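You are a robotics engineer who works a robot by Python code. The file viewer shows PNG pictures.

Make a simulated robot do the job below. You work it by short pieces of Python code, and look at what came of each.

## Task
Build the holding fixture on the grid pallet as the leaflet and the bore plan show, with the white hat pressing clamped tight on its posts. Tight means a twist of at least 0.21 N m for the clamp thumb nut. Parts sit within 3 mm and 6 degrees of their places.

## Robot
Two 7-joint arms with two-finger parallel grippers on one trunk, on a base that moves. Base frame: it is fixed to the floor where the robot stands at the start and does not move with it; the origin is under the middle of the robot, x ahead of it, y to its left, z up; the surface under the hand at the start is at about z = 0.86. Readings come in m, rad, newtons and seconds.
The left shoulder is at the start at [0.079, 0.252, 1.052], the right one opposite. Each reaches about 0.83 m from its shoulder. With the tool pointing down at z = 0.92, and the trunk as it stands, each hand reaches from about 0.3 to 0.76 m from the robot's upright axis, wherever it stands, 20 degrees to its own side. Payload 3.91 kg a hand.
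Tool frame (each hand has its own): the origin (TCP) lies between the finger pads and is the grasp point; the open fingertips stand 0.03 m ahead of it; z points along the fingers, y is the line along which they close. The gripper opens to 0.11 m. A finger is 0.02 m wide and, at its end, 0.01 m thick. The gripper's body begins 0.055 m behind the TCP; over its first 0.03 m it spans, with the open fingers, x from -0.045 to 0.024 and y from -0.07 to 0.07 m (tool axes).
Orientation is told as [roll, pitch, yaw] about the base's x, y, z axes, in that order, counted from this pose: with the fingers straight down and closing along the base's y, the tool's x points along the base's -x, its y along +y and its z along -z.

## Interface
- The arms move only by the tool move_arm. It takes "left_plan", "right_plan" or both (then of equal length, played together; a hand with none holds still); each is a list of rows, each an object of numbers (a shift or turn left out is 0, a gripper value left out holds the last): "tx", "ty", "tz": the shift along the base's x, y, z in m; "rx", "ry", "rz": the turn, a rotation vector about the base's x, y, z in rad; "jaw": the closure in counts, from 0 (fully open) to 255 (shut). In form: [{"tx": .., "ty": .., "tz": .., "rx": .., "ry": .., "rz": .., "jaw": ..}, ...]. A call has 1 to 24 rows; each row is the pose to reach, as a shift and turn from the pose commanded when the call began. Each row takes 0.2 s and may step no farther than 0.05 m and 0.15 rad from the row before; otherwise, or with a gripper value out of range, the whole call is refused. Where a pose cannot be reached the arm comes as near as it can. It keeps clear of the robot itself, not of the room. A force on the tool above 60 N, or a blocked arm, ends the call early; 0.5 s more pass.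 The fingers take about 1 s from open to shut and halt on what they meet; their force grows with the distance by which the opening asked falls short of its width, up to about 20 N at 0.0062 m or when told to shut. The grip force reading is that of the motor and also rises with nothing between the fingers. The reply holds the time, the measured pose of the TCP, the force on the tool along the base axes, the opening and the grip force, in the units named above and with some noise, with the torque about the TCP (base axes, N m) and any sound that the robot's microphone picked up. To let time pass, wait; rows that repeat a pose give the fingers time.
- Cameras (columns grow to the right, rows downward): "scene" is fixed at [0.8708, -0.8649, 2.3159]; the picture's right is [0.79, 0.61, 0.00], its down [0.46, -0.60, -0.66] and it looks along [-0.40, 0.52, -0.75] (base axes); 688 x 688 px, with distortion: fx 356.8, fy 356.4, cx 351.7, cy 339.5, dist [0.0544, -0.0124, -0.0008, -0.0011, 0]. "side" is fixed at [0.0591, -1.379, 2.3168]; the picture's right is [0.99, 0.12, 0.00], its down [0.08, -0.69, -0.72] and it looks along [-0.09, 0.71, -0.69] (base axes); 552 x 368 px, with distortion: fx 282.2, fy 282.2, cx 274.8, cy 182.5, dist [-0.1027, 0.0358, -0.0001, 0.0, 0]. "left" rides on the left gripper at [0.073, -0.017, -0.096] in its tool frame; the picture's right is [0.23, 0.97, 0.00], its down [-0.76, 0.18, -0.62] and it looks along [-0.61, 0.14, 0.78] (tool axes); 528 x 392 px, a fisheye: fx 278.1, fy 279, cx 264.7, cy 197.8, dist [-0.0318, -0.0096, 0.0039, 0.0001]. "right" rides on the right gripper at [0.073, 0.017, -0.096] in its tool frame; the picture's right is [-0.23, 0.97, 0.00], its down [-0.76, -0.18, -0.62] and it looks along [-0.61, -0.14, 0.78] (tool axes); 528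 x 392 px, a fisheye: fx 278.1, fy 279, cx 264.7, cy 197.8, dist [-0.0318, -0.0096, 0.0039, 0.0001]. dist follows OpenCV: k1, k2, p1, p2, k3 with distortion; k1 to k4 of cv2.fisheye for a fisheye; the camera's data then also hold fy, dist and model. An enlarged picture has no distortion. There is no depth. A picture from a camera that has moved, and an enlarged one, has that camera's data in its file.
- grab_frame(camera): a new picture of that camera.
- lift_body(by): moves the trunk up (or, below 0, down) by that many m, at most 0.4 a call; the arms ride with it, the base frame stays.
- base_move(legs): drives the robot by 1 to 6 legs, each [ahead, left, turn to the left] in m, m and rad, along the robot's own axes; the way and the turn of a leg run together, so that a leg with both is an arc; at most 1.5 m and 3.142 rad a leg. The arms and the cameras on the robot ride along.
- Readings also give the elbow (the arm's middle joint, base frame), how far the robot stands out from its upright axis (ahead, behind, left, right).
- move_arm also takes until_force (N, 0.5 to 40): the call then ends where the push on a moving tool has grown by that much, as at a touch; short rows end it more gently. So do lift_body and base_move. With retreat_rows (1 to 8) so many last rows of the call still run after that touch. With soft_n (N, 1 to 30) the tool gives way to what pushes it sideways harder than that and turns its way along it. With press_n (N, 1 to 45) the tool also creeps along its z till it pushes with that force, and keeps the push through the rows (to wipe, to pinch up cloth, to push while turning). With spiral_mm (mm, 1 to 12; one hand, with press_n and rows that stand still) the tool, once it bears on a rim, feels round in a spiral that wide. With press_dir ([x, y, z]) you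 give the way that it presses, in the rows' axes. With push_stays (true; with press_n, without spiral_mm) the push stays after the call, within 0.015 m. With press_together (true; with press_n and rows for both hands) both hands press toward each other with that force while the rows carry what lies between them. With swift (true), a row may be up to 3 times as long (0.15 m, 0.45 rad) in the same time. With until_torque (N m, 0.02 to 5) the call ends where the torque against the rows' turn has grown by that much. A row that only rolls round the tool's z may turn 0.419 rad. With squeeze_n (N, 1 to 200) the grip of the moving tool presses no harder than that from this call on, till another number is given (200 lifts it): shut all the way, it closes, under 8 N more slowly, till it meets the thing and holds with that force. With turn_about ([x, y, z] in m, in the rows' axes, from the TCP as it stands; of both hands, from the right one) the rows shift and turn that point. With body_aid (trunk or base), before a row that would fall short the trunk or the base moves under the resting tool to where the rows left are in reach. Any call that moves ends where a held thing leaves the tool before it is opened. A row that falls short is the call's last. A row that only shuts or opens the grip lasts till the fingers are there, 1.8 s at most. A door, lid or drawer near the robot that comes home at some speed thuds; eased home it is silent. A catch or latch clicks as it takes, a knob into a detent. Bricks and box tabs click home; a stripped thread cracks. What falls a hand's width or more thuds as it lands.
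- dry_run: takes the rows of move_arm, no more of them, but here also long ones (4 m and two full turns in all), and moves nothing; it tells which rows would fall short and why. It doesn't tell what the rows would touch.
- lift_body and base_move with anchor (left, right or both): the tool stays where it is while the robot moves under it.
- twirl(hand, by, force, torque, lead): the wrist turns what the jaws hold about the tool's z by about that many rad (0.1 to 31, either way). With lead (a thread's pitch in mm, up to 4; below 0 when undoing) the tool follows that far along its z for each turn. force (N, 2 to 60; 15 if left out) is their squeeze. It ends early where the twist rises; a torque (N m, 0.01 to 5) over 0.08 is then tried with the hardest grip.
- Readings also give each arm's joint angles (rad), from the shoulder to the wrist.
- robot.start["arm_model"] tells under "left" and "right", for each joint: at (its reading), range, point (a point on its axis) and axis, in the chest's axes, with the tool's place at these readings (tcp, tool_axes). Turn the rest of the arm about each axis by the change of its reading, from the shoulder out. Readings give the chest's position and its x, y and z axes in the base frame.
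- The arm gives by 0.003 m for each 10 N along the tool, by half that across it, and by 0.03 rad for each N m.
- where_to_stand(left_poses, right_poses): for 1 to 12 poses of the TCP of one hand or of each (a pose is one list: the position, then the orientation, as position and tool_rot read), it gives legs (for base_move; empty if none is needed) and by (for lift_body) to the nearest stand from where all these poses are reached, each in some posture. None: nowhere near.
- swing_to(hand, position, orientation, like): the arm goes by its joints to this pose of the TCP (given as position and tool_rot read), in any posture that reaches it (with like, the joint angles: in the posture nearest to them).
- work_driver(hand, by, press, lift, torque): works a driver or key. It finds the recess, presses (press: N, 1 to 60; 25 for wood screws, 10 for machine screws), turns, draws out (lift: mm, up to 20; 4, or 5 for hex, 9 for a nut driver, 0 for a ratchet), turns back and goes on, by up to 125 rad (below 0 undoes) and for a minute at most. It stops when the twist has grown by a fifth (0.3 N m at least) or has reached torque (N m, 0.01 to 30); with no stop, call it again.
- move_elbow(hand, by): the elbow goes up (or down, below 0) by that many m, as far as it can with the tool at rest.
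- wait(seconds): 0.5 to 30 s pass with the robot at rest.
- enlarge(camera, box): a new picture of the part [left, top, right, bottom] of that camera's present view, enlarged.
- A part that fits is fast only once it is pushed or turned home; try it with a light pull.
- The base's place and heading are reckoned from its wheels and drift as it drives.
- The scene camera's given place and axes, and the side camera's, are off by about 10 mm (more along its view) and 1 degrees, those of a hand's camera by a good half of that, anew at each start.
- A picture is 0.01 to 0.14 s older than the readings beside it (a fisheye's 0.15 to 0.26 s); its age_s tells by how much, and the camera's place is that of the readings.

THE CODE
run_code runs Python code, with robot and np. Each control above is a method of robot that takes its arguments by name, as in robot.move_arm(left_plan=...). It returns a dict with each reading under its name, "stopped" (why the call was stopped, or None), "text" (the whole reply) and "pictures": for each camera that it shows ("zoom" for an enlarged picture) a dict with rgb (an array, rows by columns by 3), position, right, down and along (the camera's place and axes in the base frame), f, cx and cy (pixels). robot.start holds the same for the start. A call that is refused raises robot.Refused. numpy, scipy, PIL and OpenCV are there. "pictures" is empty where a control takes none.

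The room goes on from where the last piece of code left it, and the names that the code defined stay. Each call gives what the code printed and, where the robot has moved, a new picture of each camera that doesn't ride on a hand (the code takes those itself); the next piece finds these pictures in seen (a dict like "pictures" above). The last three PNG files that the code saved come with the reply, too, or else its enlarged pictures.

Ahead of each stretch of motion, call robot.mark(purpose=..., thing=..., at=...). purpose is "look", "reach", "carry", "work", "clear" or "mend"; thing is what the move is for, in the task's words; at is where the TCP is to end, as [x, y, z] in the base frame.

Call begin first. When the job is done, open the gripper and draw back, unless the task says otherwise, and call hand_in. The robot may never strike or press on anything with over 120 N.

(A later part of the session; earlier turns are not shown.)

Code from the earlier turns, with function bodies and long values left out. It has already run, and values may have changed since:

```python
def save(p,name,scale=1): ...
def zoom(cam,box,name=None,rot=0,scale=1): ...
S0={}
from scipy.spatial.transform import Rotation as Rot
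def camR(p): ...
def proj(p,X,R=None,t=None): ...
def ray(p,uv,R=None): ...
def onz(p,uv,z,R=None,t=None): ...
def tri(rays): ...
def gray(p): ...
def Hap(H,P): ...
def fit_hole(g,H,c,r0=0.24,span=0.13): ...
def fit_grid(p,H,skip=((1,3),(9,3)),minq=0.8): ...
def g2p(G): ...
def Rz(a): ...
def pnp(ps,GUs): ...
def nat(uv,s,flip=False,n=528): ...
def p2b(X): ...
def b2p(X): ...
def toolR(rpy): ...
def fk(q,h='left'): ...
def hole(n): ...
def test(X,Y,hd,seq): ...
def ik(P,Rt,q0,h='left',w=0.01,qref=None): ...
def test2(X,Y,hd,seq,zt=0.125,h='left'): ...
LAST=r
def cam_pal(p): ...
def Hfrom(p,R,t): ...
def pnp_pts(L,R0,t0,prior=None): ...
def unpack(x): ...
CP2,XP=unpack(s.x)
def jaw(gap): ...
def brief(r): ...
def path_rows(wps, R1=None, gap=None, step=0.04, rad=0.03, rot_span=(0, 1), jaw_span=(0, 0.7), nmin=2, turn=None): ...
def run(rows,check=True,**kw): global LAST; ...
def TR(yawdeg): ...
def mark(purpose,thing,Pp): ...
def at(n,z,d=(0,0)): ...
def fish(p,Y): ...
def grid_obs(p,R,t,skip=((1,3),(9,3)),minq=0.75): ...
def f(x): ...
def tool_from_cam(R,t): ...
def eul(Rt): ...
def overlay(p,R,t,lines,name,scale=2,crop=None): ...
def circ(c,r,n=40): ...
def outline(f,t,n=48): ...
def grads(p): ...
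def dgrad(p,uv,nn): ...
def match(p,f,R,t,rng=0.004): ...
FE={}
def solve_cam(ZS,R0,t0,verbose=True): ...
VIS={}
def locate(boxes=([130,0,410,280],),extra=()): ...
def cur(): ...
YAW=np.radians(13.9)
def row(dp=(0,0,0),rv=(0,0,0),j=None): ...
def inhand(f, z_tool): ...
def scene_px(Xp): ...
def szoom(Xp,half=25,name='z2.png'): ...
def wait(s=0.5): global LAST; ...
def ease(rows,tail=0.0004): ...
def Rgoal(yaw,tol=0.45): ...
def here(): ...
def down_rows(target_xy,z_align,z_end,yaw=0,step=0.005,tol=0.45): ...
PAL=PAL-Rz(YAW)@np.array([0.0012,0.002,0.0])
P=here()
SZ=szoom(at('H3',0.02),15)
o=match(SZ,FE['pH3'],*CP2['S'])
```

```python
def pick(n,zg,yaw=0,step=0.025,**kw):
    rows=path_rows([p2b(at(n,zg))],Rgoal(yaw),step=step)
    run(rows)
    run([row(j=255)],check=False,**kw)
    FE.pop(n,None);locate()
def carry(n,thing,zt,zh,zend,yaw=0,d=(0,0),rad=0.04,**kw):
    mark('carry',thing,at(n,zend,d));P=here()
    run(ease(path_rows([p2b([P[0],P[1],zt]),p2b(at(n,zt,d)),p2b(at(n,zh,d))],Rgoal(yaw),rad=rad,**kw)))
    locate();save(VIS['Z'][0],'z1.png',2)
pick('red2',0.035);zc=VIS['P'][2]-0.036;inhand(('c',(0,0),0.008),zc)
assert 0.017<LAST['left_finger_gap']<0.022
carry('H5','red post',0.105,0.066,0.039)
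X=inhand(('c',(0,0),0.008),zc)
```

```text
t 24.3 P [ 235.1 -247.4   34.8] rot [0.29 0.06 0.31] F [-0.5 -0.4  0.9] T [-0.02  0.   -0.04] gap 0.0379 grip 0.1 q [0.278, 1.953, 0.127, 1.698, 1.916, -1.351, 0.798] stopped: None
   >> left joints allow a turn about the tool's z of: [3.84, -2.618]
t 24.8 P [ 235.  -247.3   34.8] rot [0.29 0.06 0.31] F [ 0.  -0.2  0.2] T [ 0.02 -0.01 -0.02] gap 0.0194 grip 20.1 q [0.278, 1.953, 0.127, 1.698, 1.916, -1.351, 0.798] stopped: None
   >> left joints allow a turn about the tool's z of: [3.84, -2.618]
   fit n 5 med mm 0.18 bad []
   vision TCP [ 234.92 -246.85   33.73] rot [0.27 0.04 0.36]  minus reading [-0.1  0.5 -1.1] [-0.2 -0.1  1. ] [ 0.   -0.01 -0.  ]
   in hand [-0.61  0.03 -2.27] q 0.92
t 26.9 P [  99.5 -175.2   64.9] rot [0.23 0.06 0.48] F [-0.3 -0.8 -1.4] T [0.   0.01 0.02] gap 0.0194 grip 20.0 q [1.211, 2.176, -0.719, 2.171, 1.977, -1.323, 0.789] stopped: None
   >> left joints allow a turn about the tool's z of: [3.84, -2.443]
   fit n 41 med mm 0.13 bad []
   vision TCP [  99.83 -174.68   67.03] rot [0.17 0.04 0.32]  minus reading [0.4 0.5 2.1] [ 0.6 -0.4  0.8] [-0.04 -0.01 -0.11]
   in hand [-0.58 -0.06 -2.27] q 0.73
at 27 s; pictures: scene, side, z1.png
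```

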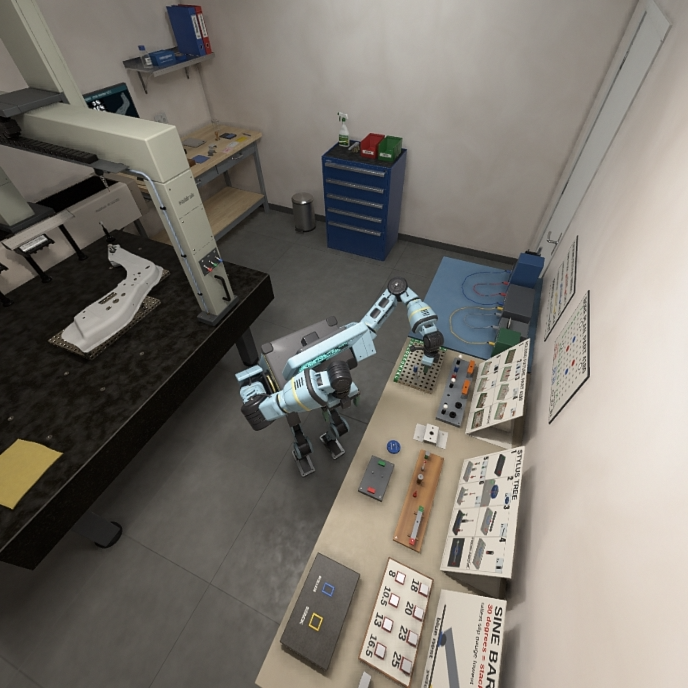

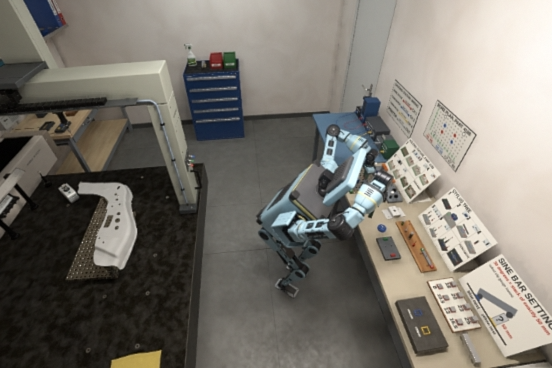

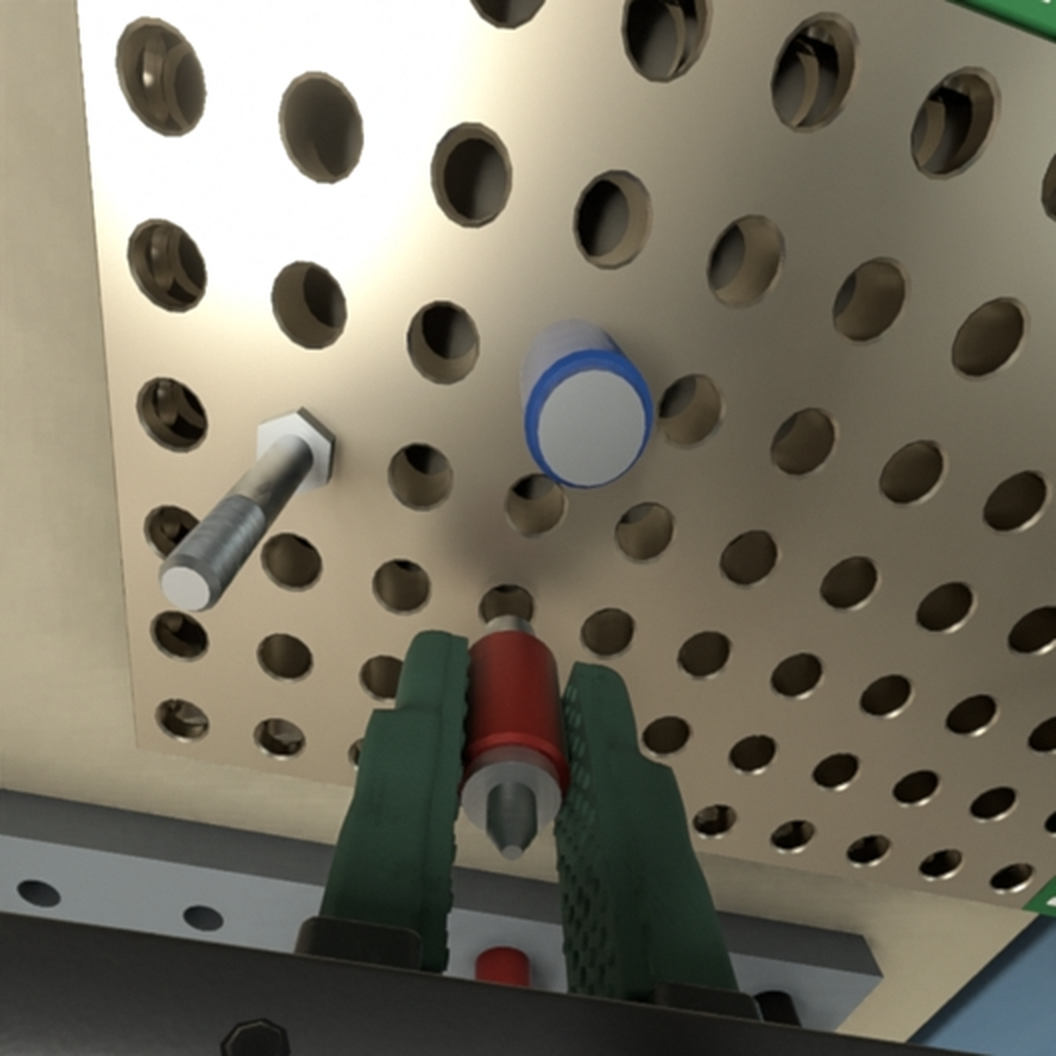

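```python
def insert(n,thing,X,zseat,force=14,yaw=0):
    d=-(VIS['Rt']@np.array([X[0],X[1],0]))[:2]*0.8
    mark('work',thing,at(n,zseat,d))
    run(down_rows(at(n,0,d),zseat+0.021,zseat-0.007,yaw),until_force=force)
    locate();print('   depth error mm',round((VIS['P'][2]-zseat)*1000,2))
    return abs(VIS['P'][2]-zseat)<0.0015 and LAST['stopped'] is not None
def release_and_reach(thing,nxt,nthing,gap,zt,zh,zg,yaw=0,d=(0,0),gap2=None,**kw):
    P=here();mark('clear',thing,[P[0],P[1],zt])
    same=VIS.get('last') is LAST
    run([row(j=jaw(gap))],check=False)
    if same: VIS['last']=LAST
    mark('reach',nthing,at(nxt,zg,d))
    run(ease(path_rows([p2b([P[0],P[1],zt]),p2b(at(nxt,zt,d)),p2b(at(nxt,zh,d))],Rgoal(yaw),rad=0.03,gap=gap2,jaw_span=(0.3,0.8),**kw)))
    locate();save(VIS['Z'][0],'z1.png',2)
for n in ['blue2','red2']: FE['t'+n]=('c',at(n,-0.0043),0.0063)
FE['pH3']=('c',at('H3',0.0405),0.008)
ok=insert('H5','red post',X,0.0405+zc);save(VIS['Z'][0],'z3.png',1);inhand(('c',(0,0),0.008),zc)
if ok:
    FE.pop('H5')
    release_and_reach('red post','red1','red post',0.038,0.11,0.088,0.035)
    SZ=szoom(at('H4',0.02),15)
```

```text
t 29.2 P [ 100.4 -177.3   38.4] rot [0.23 0.06 0.25] F [0.4 0.  0.7] T [-0.04 -0.02 -0.02] gap 0.0194 grip 20.0 q [1.192, 2.154, -0.778, 2.194, 1.918, -1.251, 0.812] stopped: stopped in row 8 (left hand): the force on the tool changed by as much as was asked; the commanded pose now lies on the row's line, as far along as the tool got
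   >> left joints allow a turn about the tool's z of: [3.84, -2.443]
   >> stopped in row 8 (left hand): the force on the tool changed by as much as was asked; the commanded pose now lies on the row's line, as far along as the tool got
   fit n 25 med mm 0.16 bad []
   vision TCP [  99.95 -175.03   38.15] rot [ 0.22 -0.04  0.24]  minus reading [-0.4  2.3 -0.3] [0.4 0.2 0.9] [-0.03 -0.01 -0.05]
   depth error mm -0.08
   in hand [-1.05 -0.02 -2.27] q 0.75
t 29.8 P [ 100.3 -177.3   38.3] rot [0.23 0.06 0.25] F [ 0.  -0.7  0.6] T [-0.02 -0.    0.03] gap 0.038 grip 0.1 q [1.192, 2.154, -0.78, 2.194, 1.918, -1.251, 0.812] stopped: None
   >> left joints allow a turn about the tool's z of: [3.84, -2.443]
t 31.8 P [ 234.6 -143.4   88.6] rot [0.23 0.06 0.25] F [-0.6 -0.4 -0.7] T [ 0.01 -0.    0.02] gap 0.038 grip 0.1 q [0.806, 1.923, -0.278, 1.587, 1.909, -1.539, 0.548] stopped: None
   >> left joints allow a turn about the tool's z of: [3.491, -2.967]
   fit n 10 med mm 0.16 bad []
   vision TCP [ 234.58 -143.11   92.73] rot [0.27 0.05 0.38]  minus reading [-0.1  0.3  4.1] [ 0.1 -1.3  4.7] [0.01 0.02 0.07]
at 32 s; pictures: scene, side, z3.png, z1.png, z2.png
```

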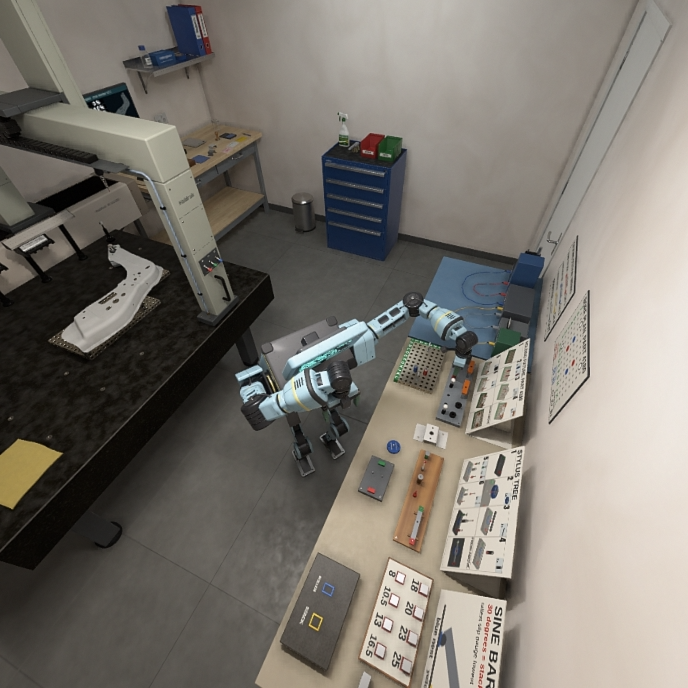

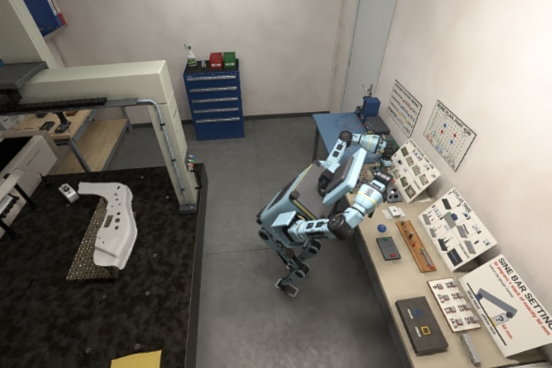

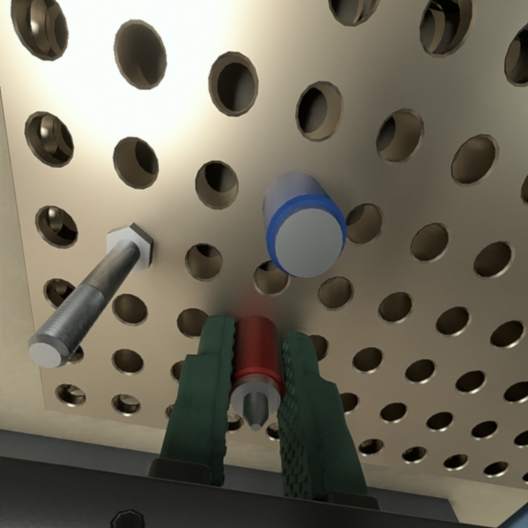

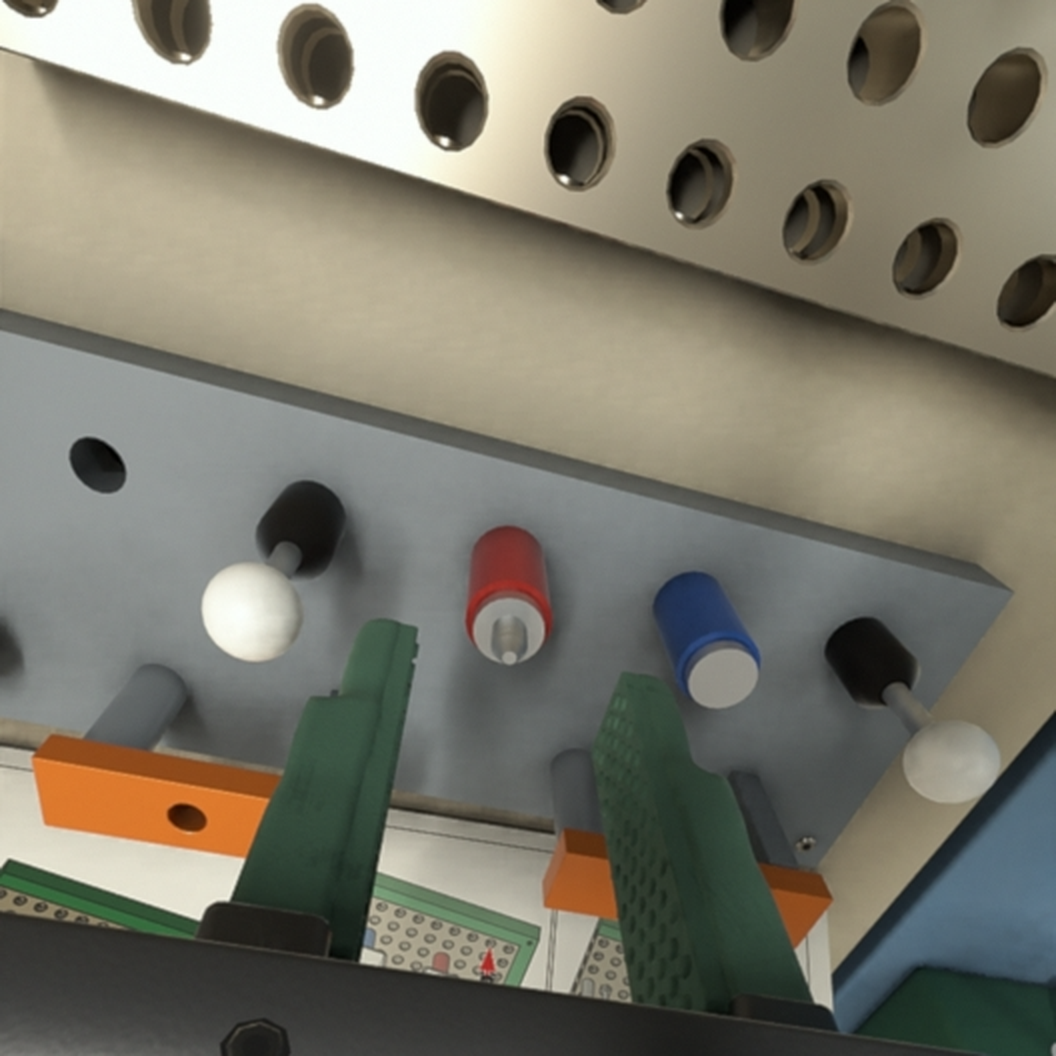

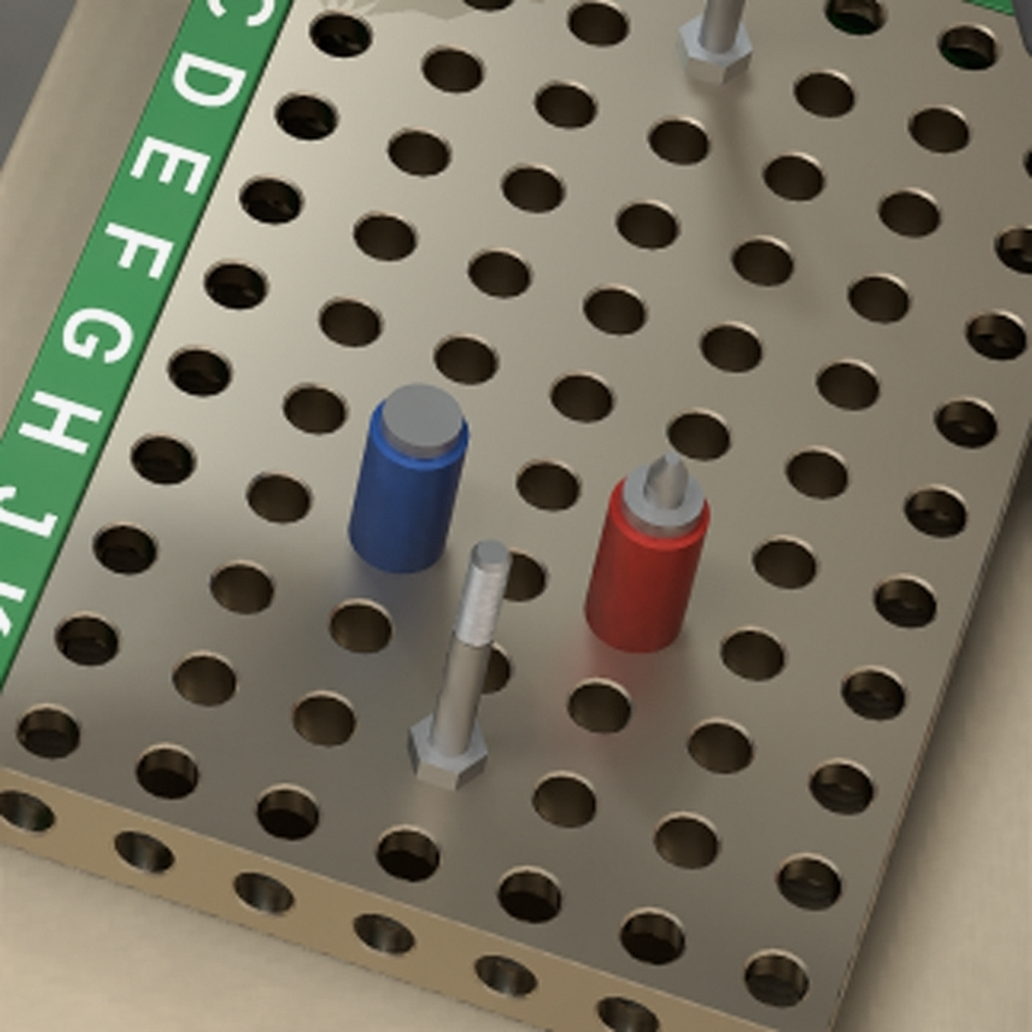

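```python
def cur():
    if VIS.get('last') is LAST:
        P=p2b(VIS['P']);zr=LAST['left_position'][2];P[2]=np.clip(P[2],zr-0.0008,zr+0.0004)
        return P,Rz(YAW)@VIS['Rt']
    return np.array(LAST['left_position']),toolR(LAST['left_tool_rot'])
pick('red1',0.035);zc=VIS['P'][2]-0.036;inhand(('c',(0,0),0.008),zc)
assert 0.017<LAST['left_finger_gap']<0.022
carry('D3','red post',0.105,0.066,0.039)
X=inhand(('c',(0,0),0.008),zc)
assert np.linalg.norm(X[:2])<0.0015 and np.linalg.norm(VIS['P'][:2]-hole('D3')[:2])<0.003
FE['tred1']=('c',at('red1',-0.0043),0.0063)
ok=insert('D3','red post',X*0.6,0.0405+zc);save(VIS['Z'][0],'z3.png',1);inhand(('c',(0,0),0.008),zc)
if ok:
    FE.pop('D3')
    release_and_reach('red post','blue1','blue post',0.038,0.11,0.088,0.035)
    SZ=szoom(at('F4',0.02),15)
```

```text
t 32.9 P [ 234.8 -143.    33.2] rot [0.23 0.06 0.25] F [-0.2  0.6  0.4] T [ 0.    0.01 -0.03] gap 0.038 grip 0.0 q [0.829, 1.869, -0.398, 1.628, 1.852, -1.429, 0.567] stopped: None
   >> left joints allow a turn about the tool's z of: [3.491, -2.967]
t 33.5 P [ 234.8 -143.    33.6] rot [0.23 0.06 0.25] F [-0.3  0.2  0.6] T [ 0.02 -0.01 -0.01] gap 0.019 grip 19.5 q [0.829, 1.869, -0.398, 1.628, 1.852, -1.429, 0.567] stopped: None
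   >> left joints allow a turn about the tool's z of: [3.491, -2.967]
   fit n 3 med mm 0.08 bad []
   vision TCP [ 235.38 -143.21   33.9 ] rot [ 0.23 -0.1   0.31]  minus reading [ 0.5 -0.2  0.3] [-0.8 -0.1 -0. ] [-0.02 -0.01  0.02]
   in hand [ 0.03 -0.05 -2.1 ] q 0.92
t 35.7 P [ 49.3 -75.5  65.4] rot [0.23 0.06 0.25] F [ 0.2  0.  -1.2] T [-0.    0.02  0.01] gap 0.019 grip 20.6 q [1.534, 2.402, -1.087, 2.187, 1.953, -1.358, 0.48] stopped: None
   >> left joints allow a turn about the tool's z of: [3.491, -2.618]
   fit n 32 med mm 0.14 bad [('A5', 1.1)]
   vision TCP [ 49.35 -74.5   70.47] rot [ 0.18 -0.1   0.32]  minus reading [0. 1. 5.] [-0.5 -1.2  4.2] [-0.08 -0.11  0.02]
   in hand [ 0.05 -0.05 -2.1 ] q 0.75
t 37.9 P [ 50.  -76.7  39.5] rot [ 0.23 -0.06  0.25] F [-0.5  1.3  0.8] T [-0.01 -0.02 -0.01] gap 0.019 grip 20.0 q [1.524, 2.377, -1.161, 2.206, 1.897, -1.283, 0.501] stopped: stopped in row 7 (left hand): the force on the tool changed by as much as was asked; the commanded pose now lies on the row's line, as far along as the tool got
   >> left joints allow a turn about the tool's z of: [3.491, -2.618]
   >> stopped in row 7 (left hand): the force on the tool changed by as much as was asked; the commanded pose now lies on the row's line, as far along as the tool got
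   fit n 19 med mm 0.16 bad []
   vision TCP [ 50.59 -75.03  38.51] rot [ 0.28 -0.05  0.33]  minus reading [ 0.6  1.7 -1. ] [-0.1 -0.9 -0.9] [-0.02  0.04 -0.02]
   depth error mm 0.11
   in hand [ 0.02 -0.03 -2.1 ] q 0.69
t 38.4 P [ 50.3 -76.3  38.2] rot [ 0.23 -0.06  0.25] F [ 0.2  0.  -0.3] T [-0.02  0.03  0.02] gap 0.0381 grip 0.0 q [1.524, 2.377, -1.162, 2.208, 1.895, -1.279, 0.503] stopped: None
   >> left joints allow a turn about the tool's z of: [3.491, -2.618]
t 40.6 P [235.1 -92.   88.2] rot [0.23 0.06 0.25] F [-0.3  0.4  0.2] T [-0.01 -0.02 -0.03] gap 0.0381 grip 0.0 q [1.051, 1.878, -0.476, 1.508, 1.838, -1.607, 0.428] stopped: None
   >> left joints allow a turn about the tool's z of: [3.316, -3.142]
   fit n 8 med mm 0.15 bad []
   vision TCP [235.44 -92.07  90.44] rot [0.24 0.01 0.34]  minus reading [ 0.3 -0.1  2.2] [ 0.3 -0.5  3.2] [0. 0. 0.]
at 41 s; pictures: scene, side, z3.png, z1.png, z2.png
```

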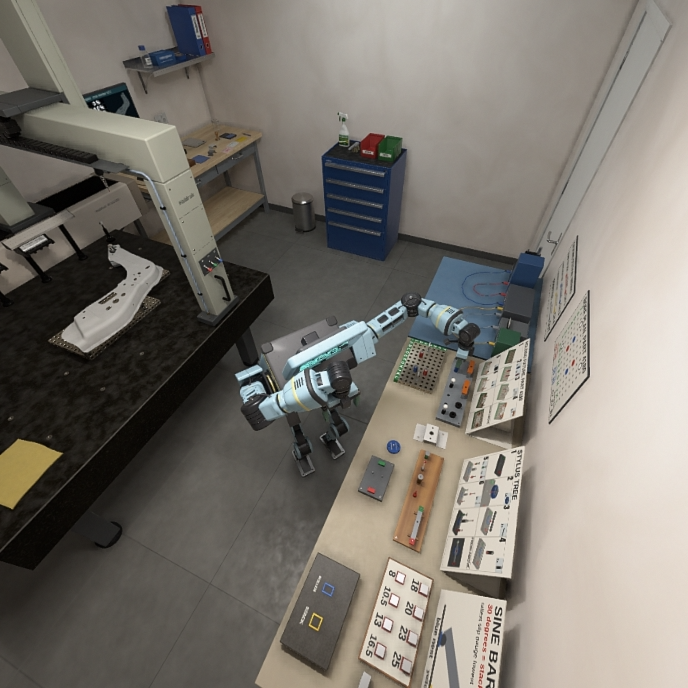

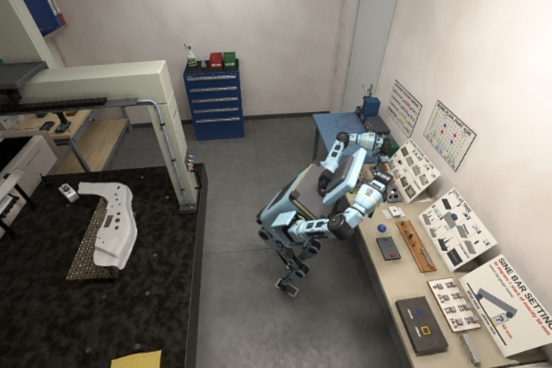

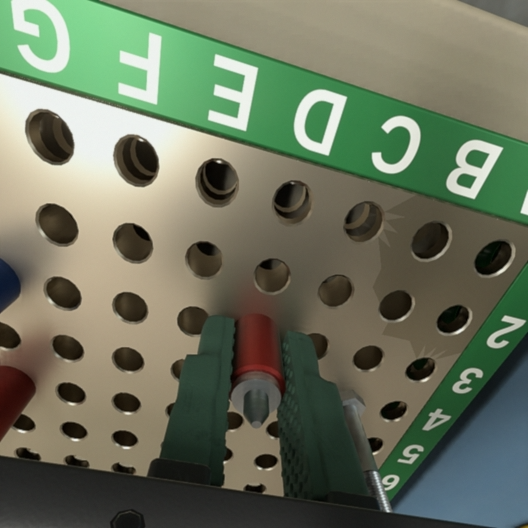

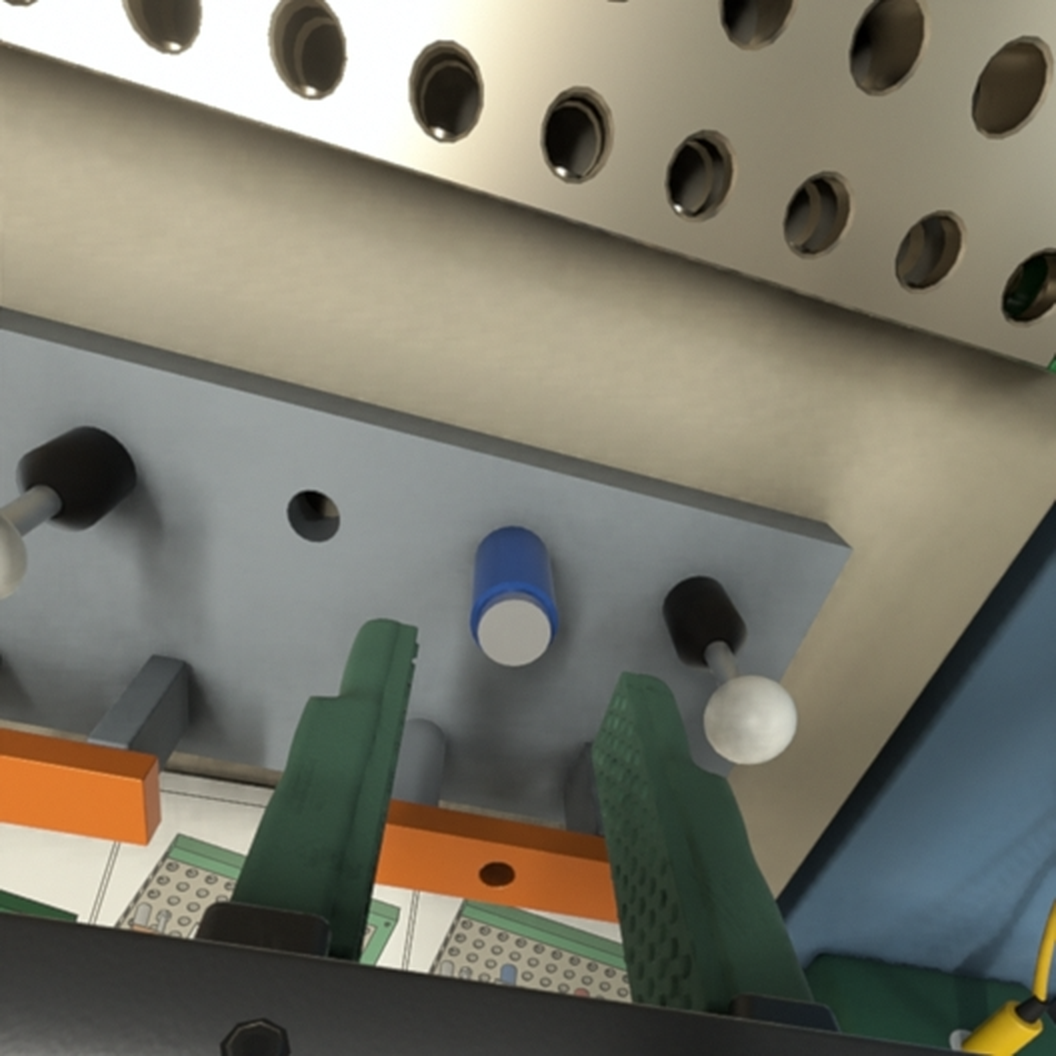

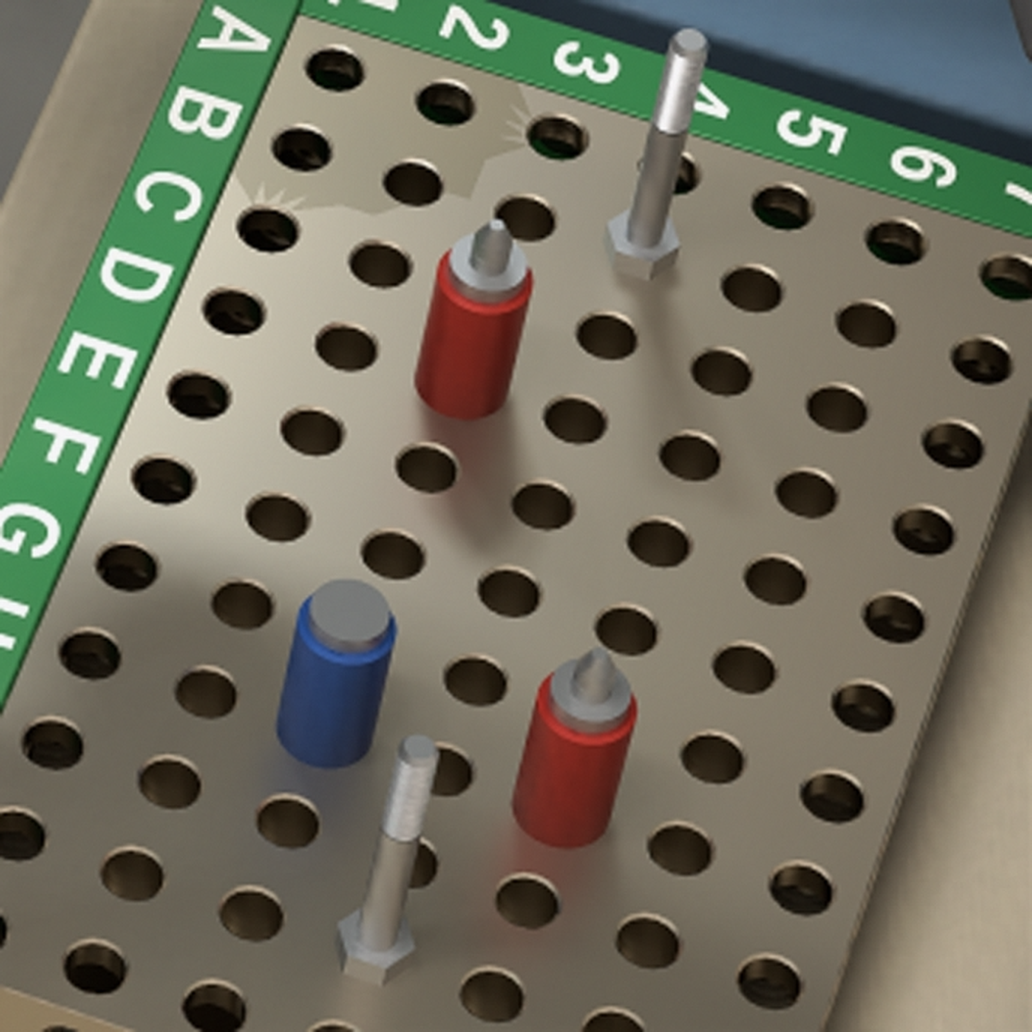

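```python
pick('blue1',0.035);zc=VIS['P'][2]-0.036;inhand(('c',(0,0),0.008),zc)
assert 0.017<LAST['left_finger_gap']<0.022
carry('D5','blue post',0.095,0.066,0.039,rad=0.03)
X=inhand(('c',(0,0),0.008),zc)
assert np.linalg.norm(X[:2])<0.0015 and np.linalg.norm(VIS['P'][:2]-hole('D5')[:2])<0.003
FE['tblue1']=('c',at('blue1',-0.0043),0.0063)
ok=insert('D5','blue post',X*0.6,0.0405+zc);save(VIS['Z'][0],'z3.png',1);inhand(('c',(0,0),0.008),zc)
print(ok)
# hat geometry
dv=(XP['k3']+XP['k4']-XP['k1']-XP['k2'])/2;HY=np.degrees(np.arctan2(dv[1],dv[0]));print('hat yaw',HY,np.degrees(np.arctan2(*(XP['hb']-XP['ha'])[[1,0]])-np.arctan2(1,2)))
HC=(XP['ha']+XP['hb'])/2
def hatp(x,y,z): return np.array([HC[0],HC[1],-0.0235])+Rz(np.radians(HY))@np.array([x,y,z])/1000
prof=[(-70,2),(-28,2),(-26,4),(-26,25),(-24,27),(24,27),(26,25),(26,4),(28,2),(70,2)]
overlay(S0['Sh'],*CP2['S'],[[hatp(x,y,z) for x,z in prof] for y in (-40,40)],'z2.png',3,(70,360,440,650))
```

```text
t 41.8 P [234.6 -90.7  34.1] rot [0.23 0.06 0.25] F [-1.   0.2  1.1] T [-0.01  0.01  0.05] gap 0.0381 grip 0.1 q [1.08, 1.871, -0.651, 1.559, 1.831, -1.456, 0.433] stopped: None
   >> left joints allow a turn about the tool's z of: [3.316, -3.142]
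t 42.4 P [233.7 -90.5  34.5] rot [0.23 0.06 0.25] F [ 0.1 -0.   0.5] T [-0.04 -0.03  0.  ] gap 0.0193 grip 20.3 q [1.08, 1.871, -0.648, 1.557, 1.833, -1.457, 0.433] stopped: None
   >> left joints allow a turn about the tool's z of: [3.316, -3.142]
   fit n 1 med mm 0.00 bad []
   vision TCP [233.92 -90.44  34.57] rot [ 0.24 -0.02  0.24]  minus reading [0.2 0.1 0. ] [ 0.1 -0.9  0.3] [-0. -0. -0.]
   in hand [-1.11 -0.06 -1.43] q 1.0
t 44.4 P [ 99.7 -75.   65.5] rot [0.23 0.06 0.25] F [-0.3  0.6 -0.7] T [ 0.02 -0.    0.02] gap 0.0193 grip 19.8 q [1.401, 2.279, -1.005, 2.028, 1.965, -1.34, 0.466] stopped: None
   >> left joints allow a turn about the tool's z of: [3.491, -2.793]
   fit n 32 med mm 0.17 bad [('D2', 0.8)]
   vision TCP [100.65 -74.83  65.18] rot [ 0.19 -0.04  0.25]  minus reading [ 0.9  0.2 -0.4] [0.2 0.6 0.1] [-0.03 -0.02 -0.02]
   in hand [-1.09 -0.05 -1.43] q 0.92
t 46.6 P [ 99.2 -76.   39.9] rot [ 0.23 -0.06  0.25] F [-1.1 -0.2  4.1] T [-0.05  0.02 -0.01] gap 0.0188 grip 20.0 q [1.396, 2.264, -1.072, 2.051, 1.925, -1.271, 0.478] stopped: stopped in row 7 (left hand): the force on the tool changed by as much as was asked; the commanded pose now lies on the row's line, as far along as the tool got
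   >> left joints allow a turn about the tool's z of: [3.491, -2.967]
   >> stopped in row 7 (left hand): the force on the tool changed by as much as was asked; the commanded pose now lies on the row's line, as far along as the tool got
   fit n 19 med mm 0.16 bad []
   vision TCP [ 99.22 -74.8   39.45] rot [ 0.2  -0.1   0.29]  minus reading [ 0.   1.2 -0.5] [-0.4 -1.   0.3] [-0.05  0.   -0.02]
   depth error mm 0.38
   in hand [-1.1  -0.11 -1.43] q 0.94
True
hat yaw 4.110438070969634 4.095695593955047
at 47 s; pictures: scene, side, z1.png, z3.png, z2.png
```

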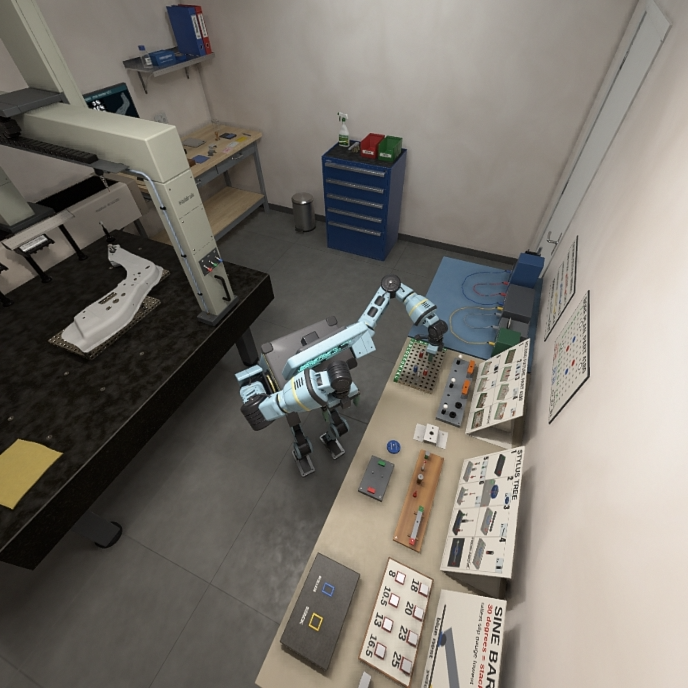

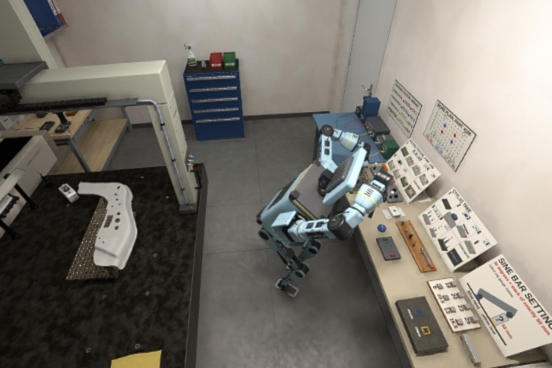

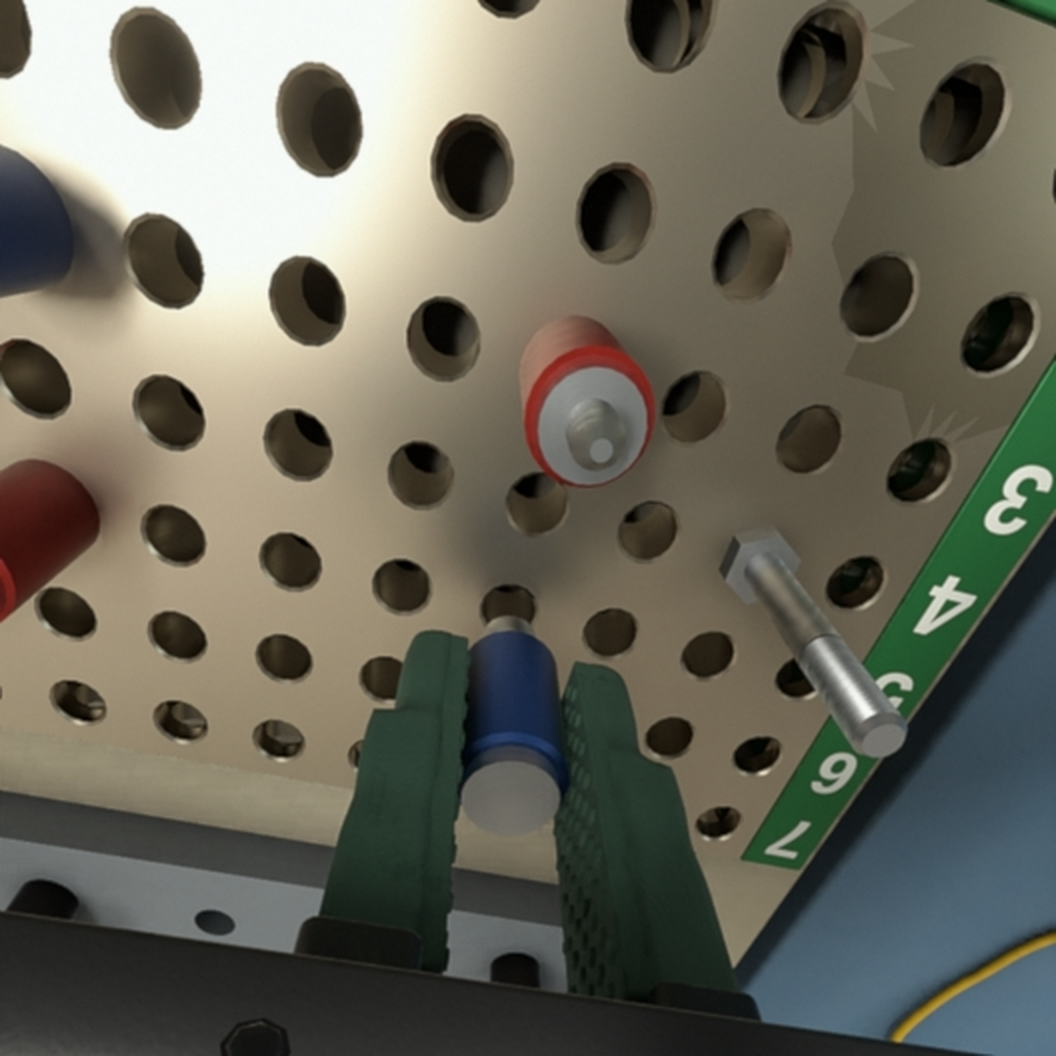

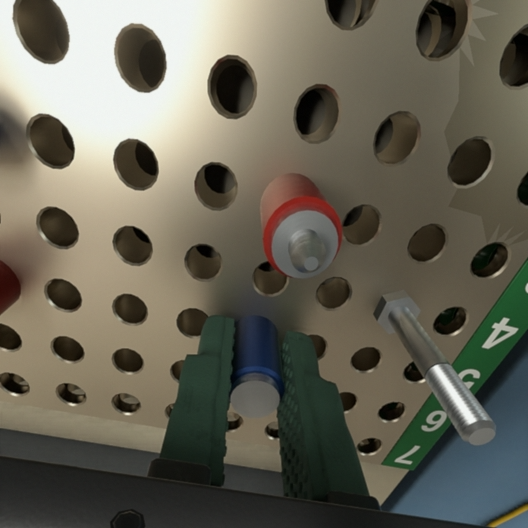

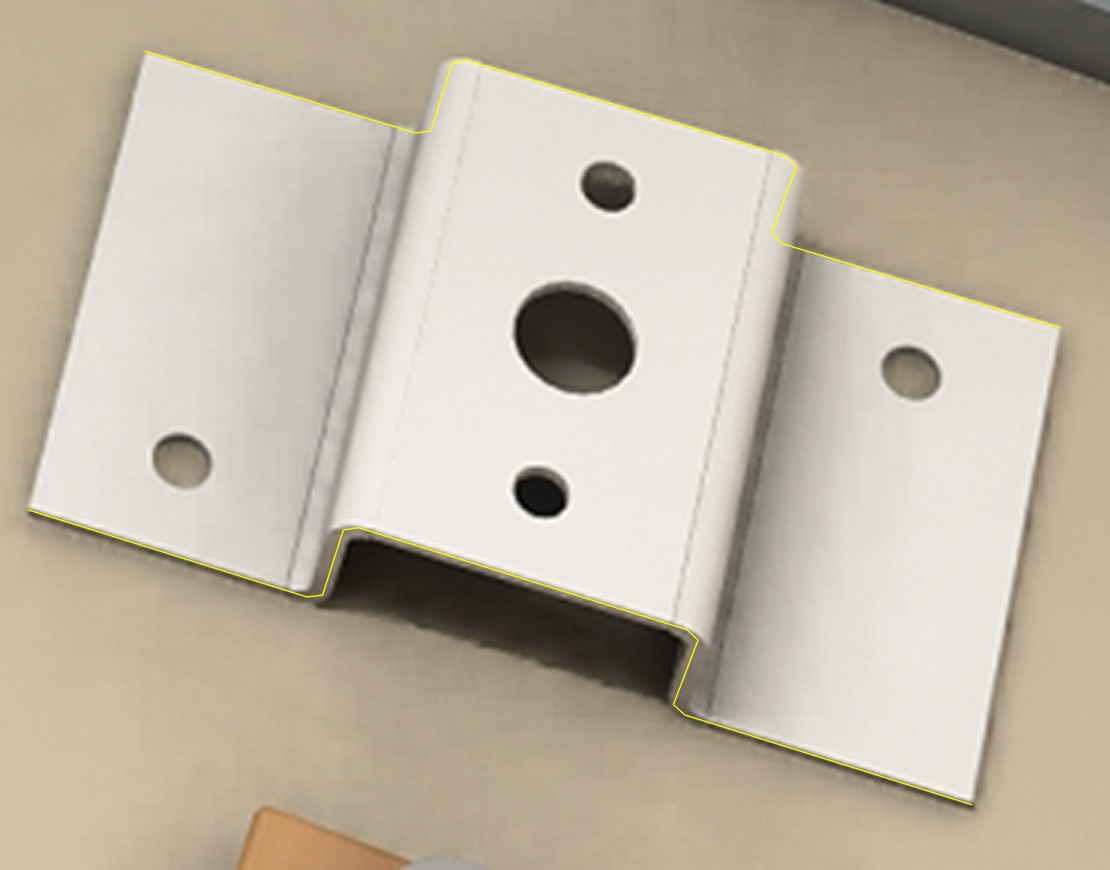

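```python
XP['hat']=np.array([HC[0],HC[1],0.0])
def dry(seq):
    P0=here();y0=eul(Rz(-YAW)@cur()[1])[2]
    return robot.dry_run(left_plan=[row(np.array(P)-P0,[0,0,np.radians(y-y0)]) for P,y in seq])['text']
for yw in (HY-90,HY+90):
    a=at('D5',0.12);b=at('hat',0.115);c=at('F4',0.125)
    seq_=[(a,0)]+[(a+(b-a)*u,yw*u) for u in (0.25,.5,.75,1)]+[(at('hat',0.0145),yw),(b,yw)]+[(b+(c-b)*u,yw*(1-u)) for u in np.linspace(0,1,9)[1:]]+[(at('F4',0.078),0)]
    print(yw,dry(seq_))
```

```text
-85.88956192903036 every row is in reach
94.11043807096964 every row is in reach
at 47 s; pictures: scene, side
```

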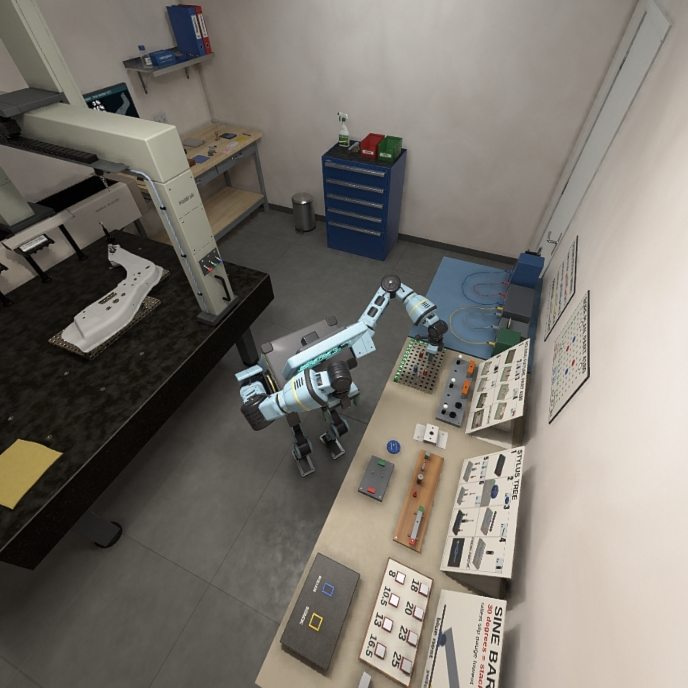

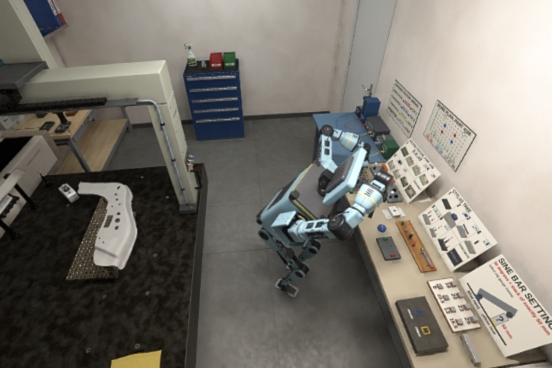

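```python
FE.pop('D5');FE['pD5']=('c',at('D5',0.0405),0.008)
release_and_reach('blue post','hat','white hat pressing',0.036,0.122,0.062,0.0145,yaw=HY-90,gap2=0.074,rot_span=(0.1,0.92))
SZ=szoom(at('F4',0.02),15)
S0['Sposts']=SZ
for n in ['D3','D5','H3','H5']:
    o=match(SZ,('c',at(n,0.0405),0.008),*CP2['S']);print(n,(onz(SZ,o[0],0.0405,*CP2['S'])-hole(n))*1000,o[1])
print(HC)
```

```text
t 47.1 P [ 98.4 -75.5  38.5] rot [ 0.23 -0.06  0.25] F [-0.7 -0.1  0.4] T [-0.01  0.02 -0.02] gap 0.0362 grip 0.2 q [1.396, 2.264, -1.075, 2.053, 1.923, -1.267, 0.48] stopped: None
   >> left joints allow a turn about the tool's z of: [3.491, -2.967]
t 50.9 P [ 212.9 -476.    62.7] rot [ -0.06   0.29 -85.98] F [ 0.3  0.1 -0.5] T [-0.01  0.    0.01] gap 0.0723 grip 0.1 q [-0.3, 2.382, 0.745, 1.562, 2.077, -1.314, -0.351] stopped: None
   >> left joints allow a turn about the tool's z of: [2.618, -3.491]
   fit n 4 med mm 0.11 bad []
   vision TCP [ 212.54 -474.44   61.09] rot [ -0.09   0.26 -85.91]  minus reading [-0.4  1.6 -1.7] [0.5 0.1 0.6] [-0.   -0.01 -0.  ]
D3 [ 0.2487  0.0879 40.5   ] 0.8125
D5 [-0.7423 -2.9536 40.5   ] 0.20833333333333334
H3 [ 0.0322  0.4076 40.5   ] 0.9791666666666666
H5 [-1.3402 -4.7227 40.5   ] 0.25
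[ 0.2127 -0.4742 -0.021 ]
at 51 s; pictures: scene, side, z1.png, z2.png
```

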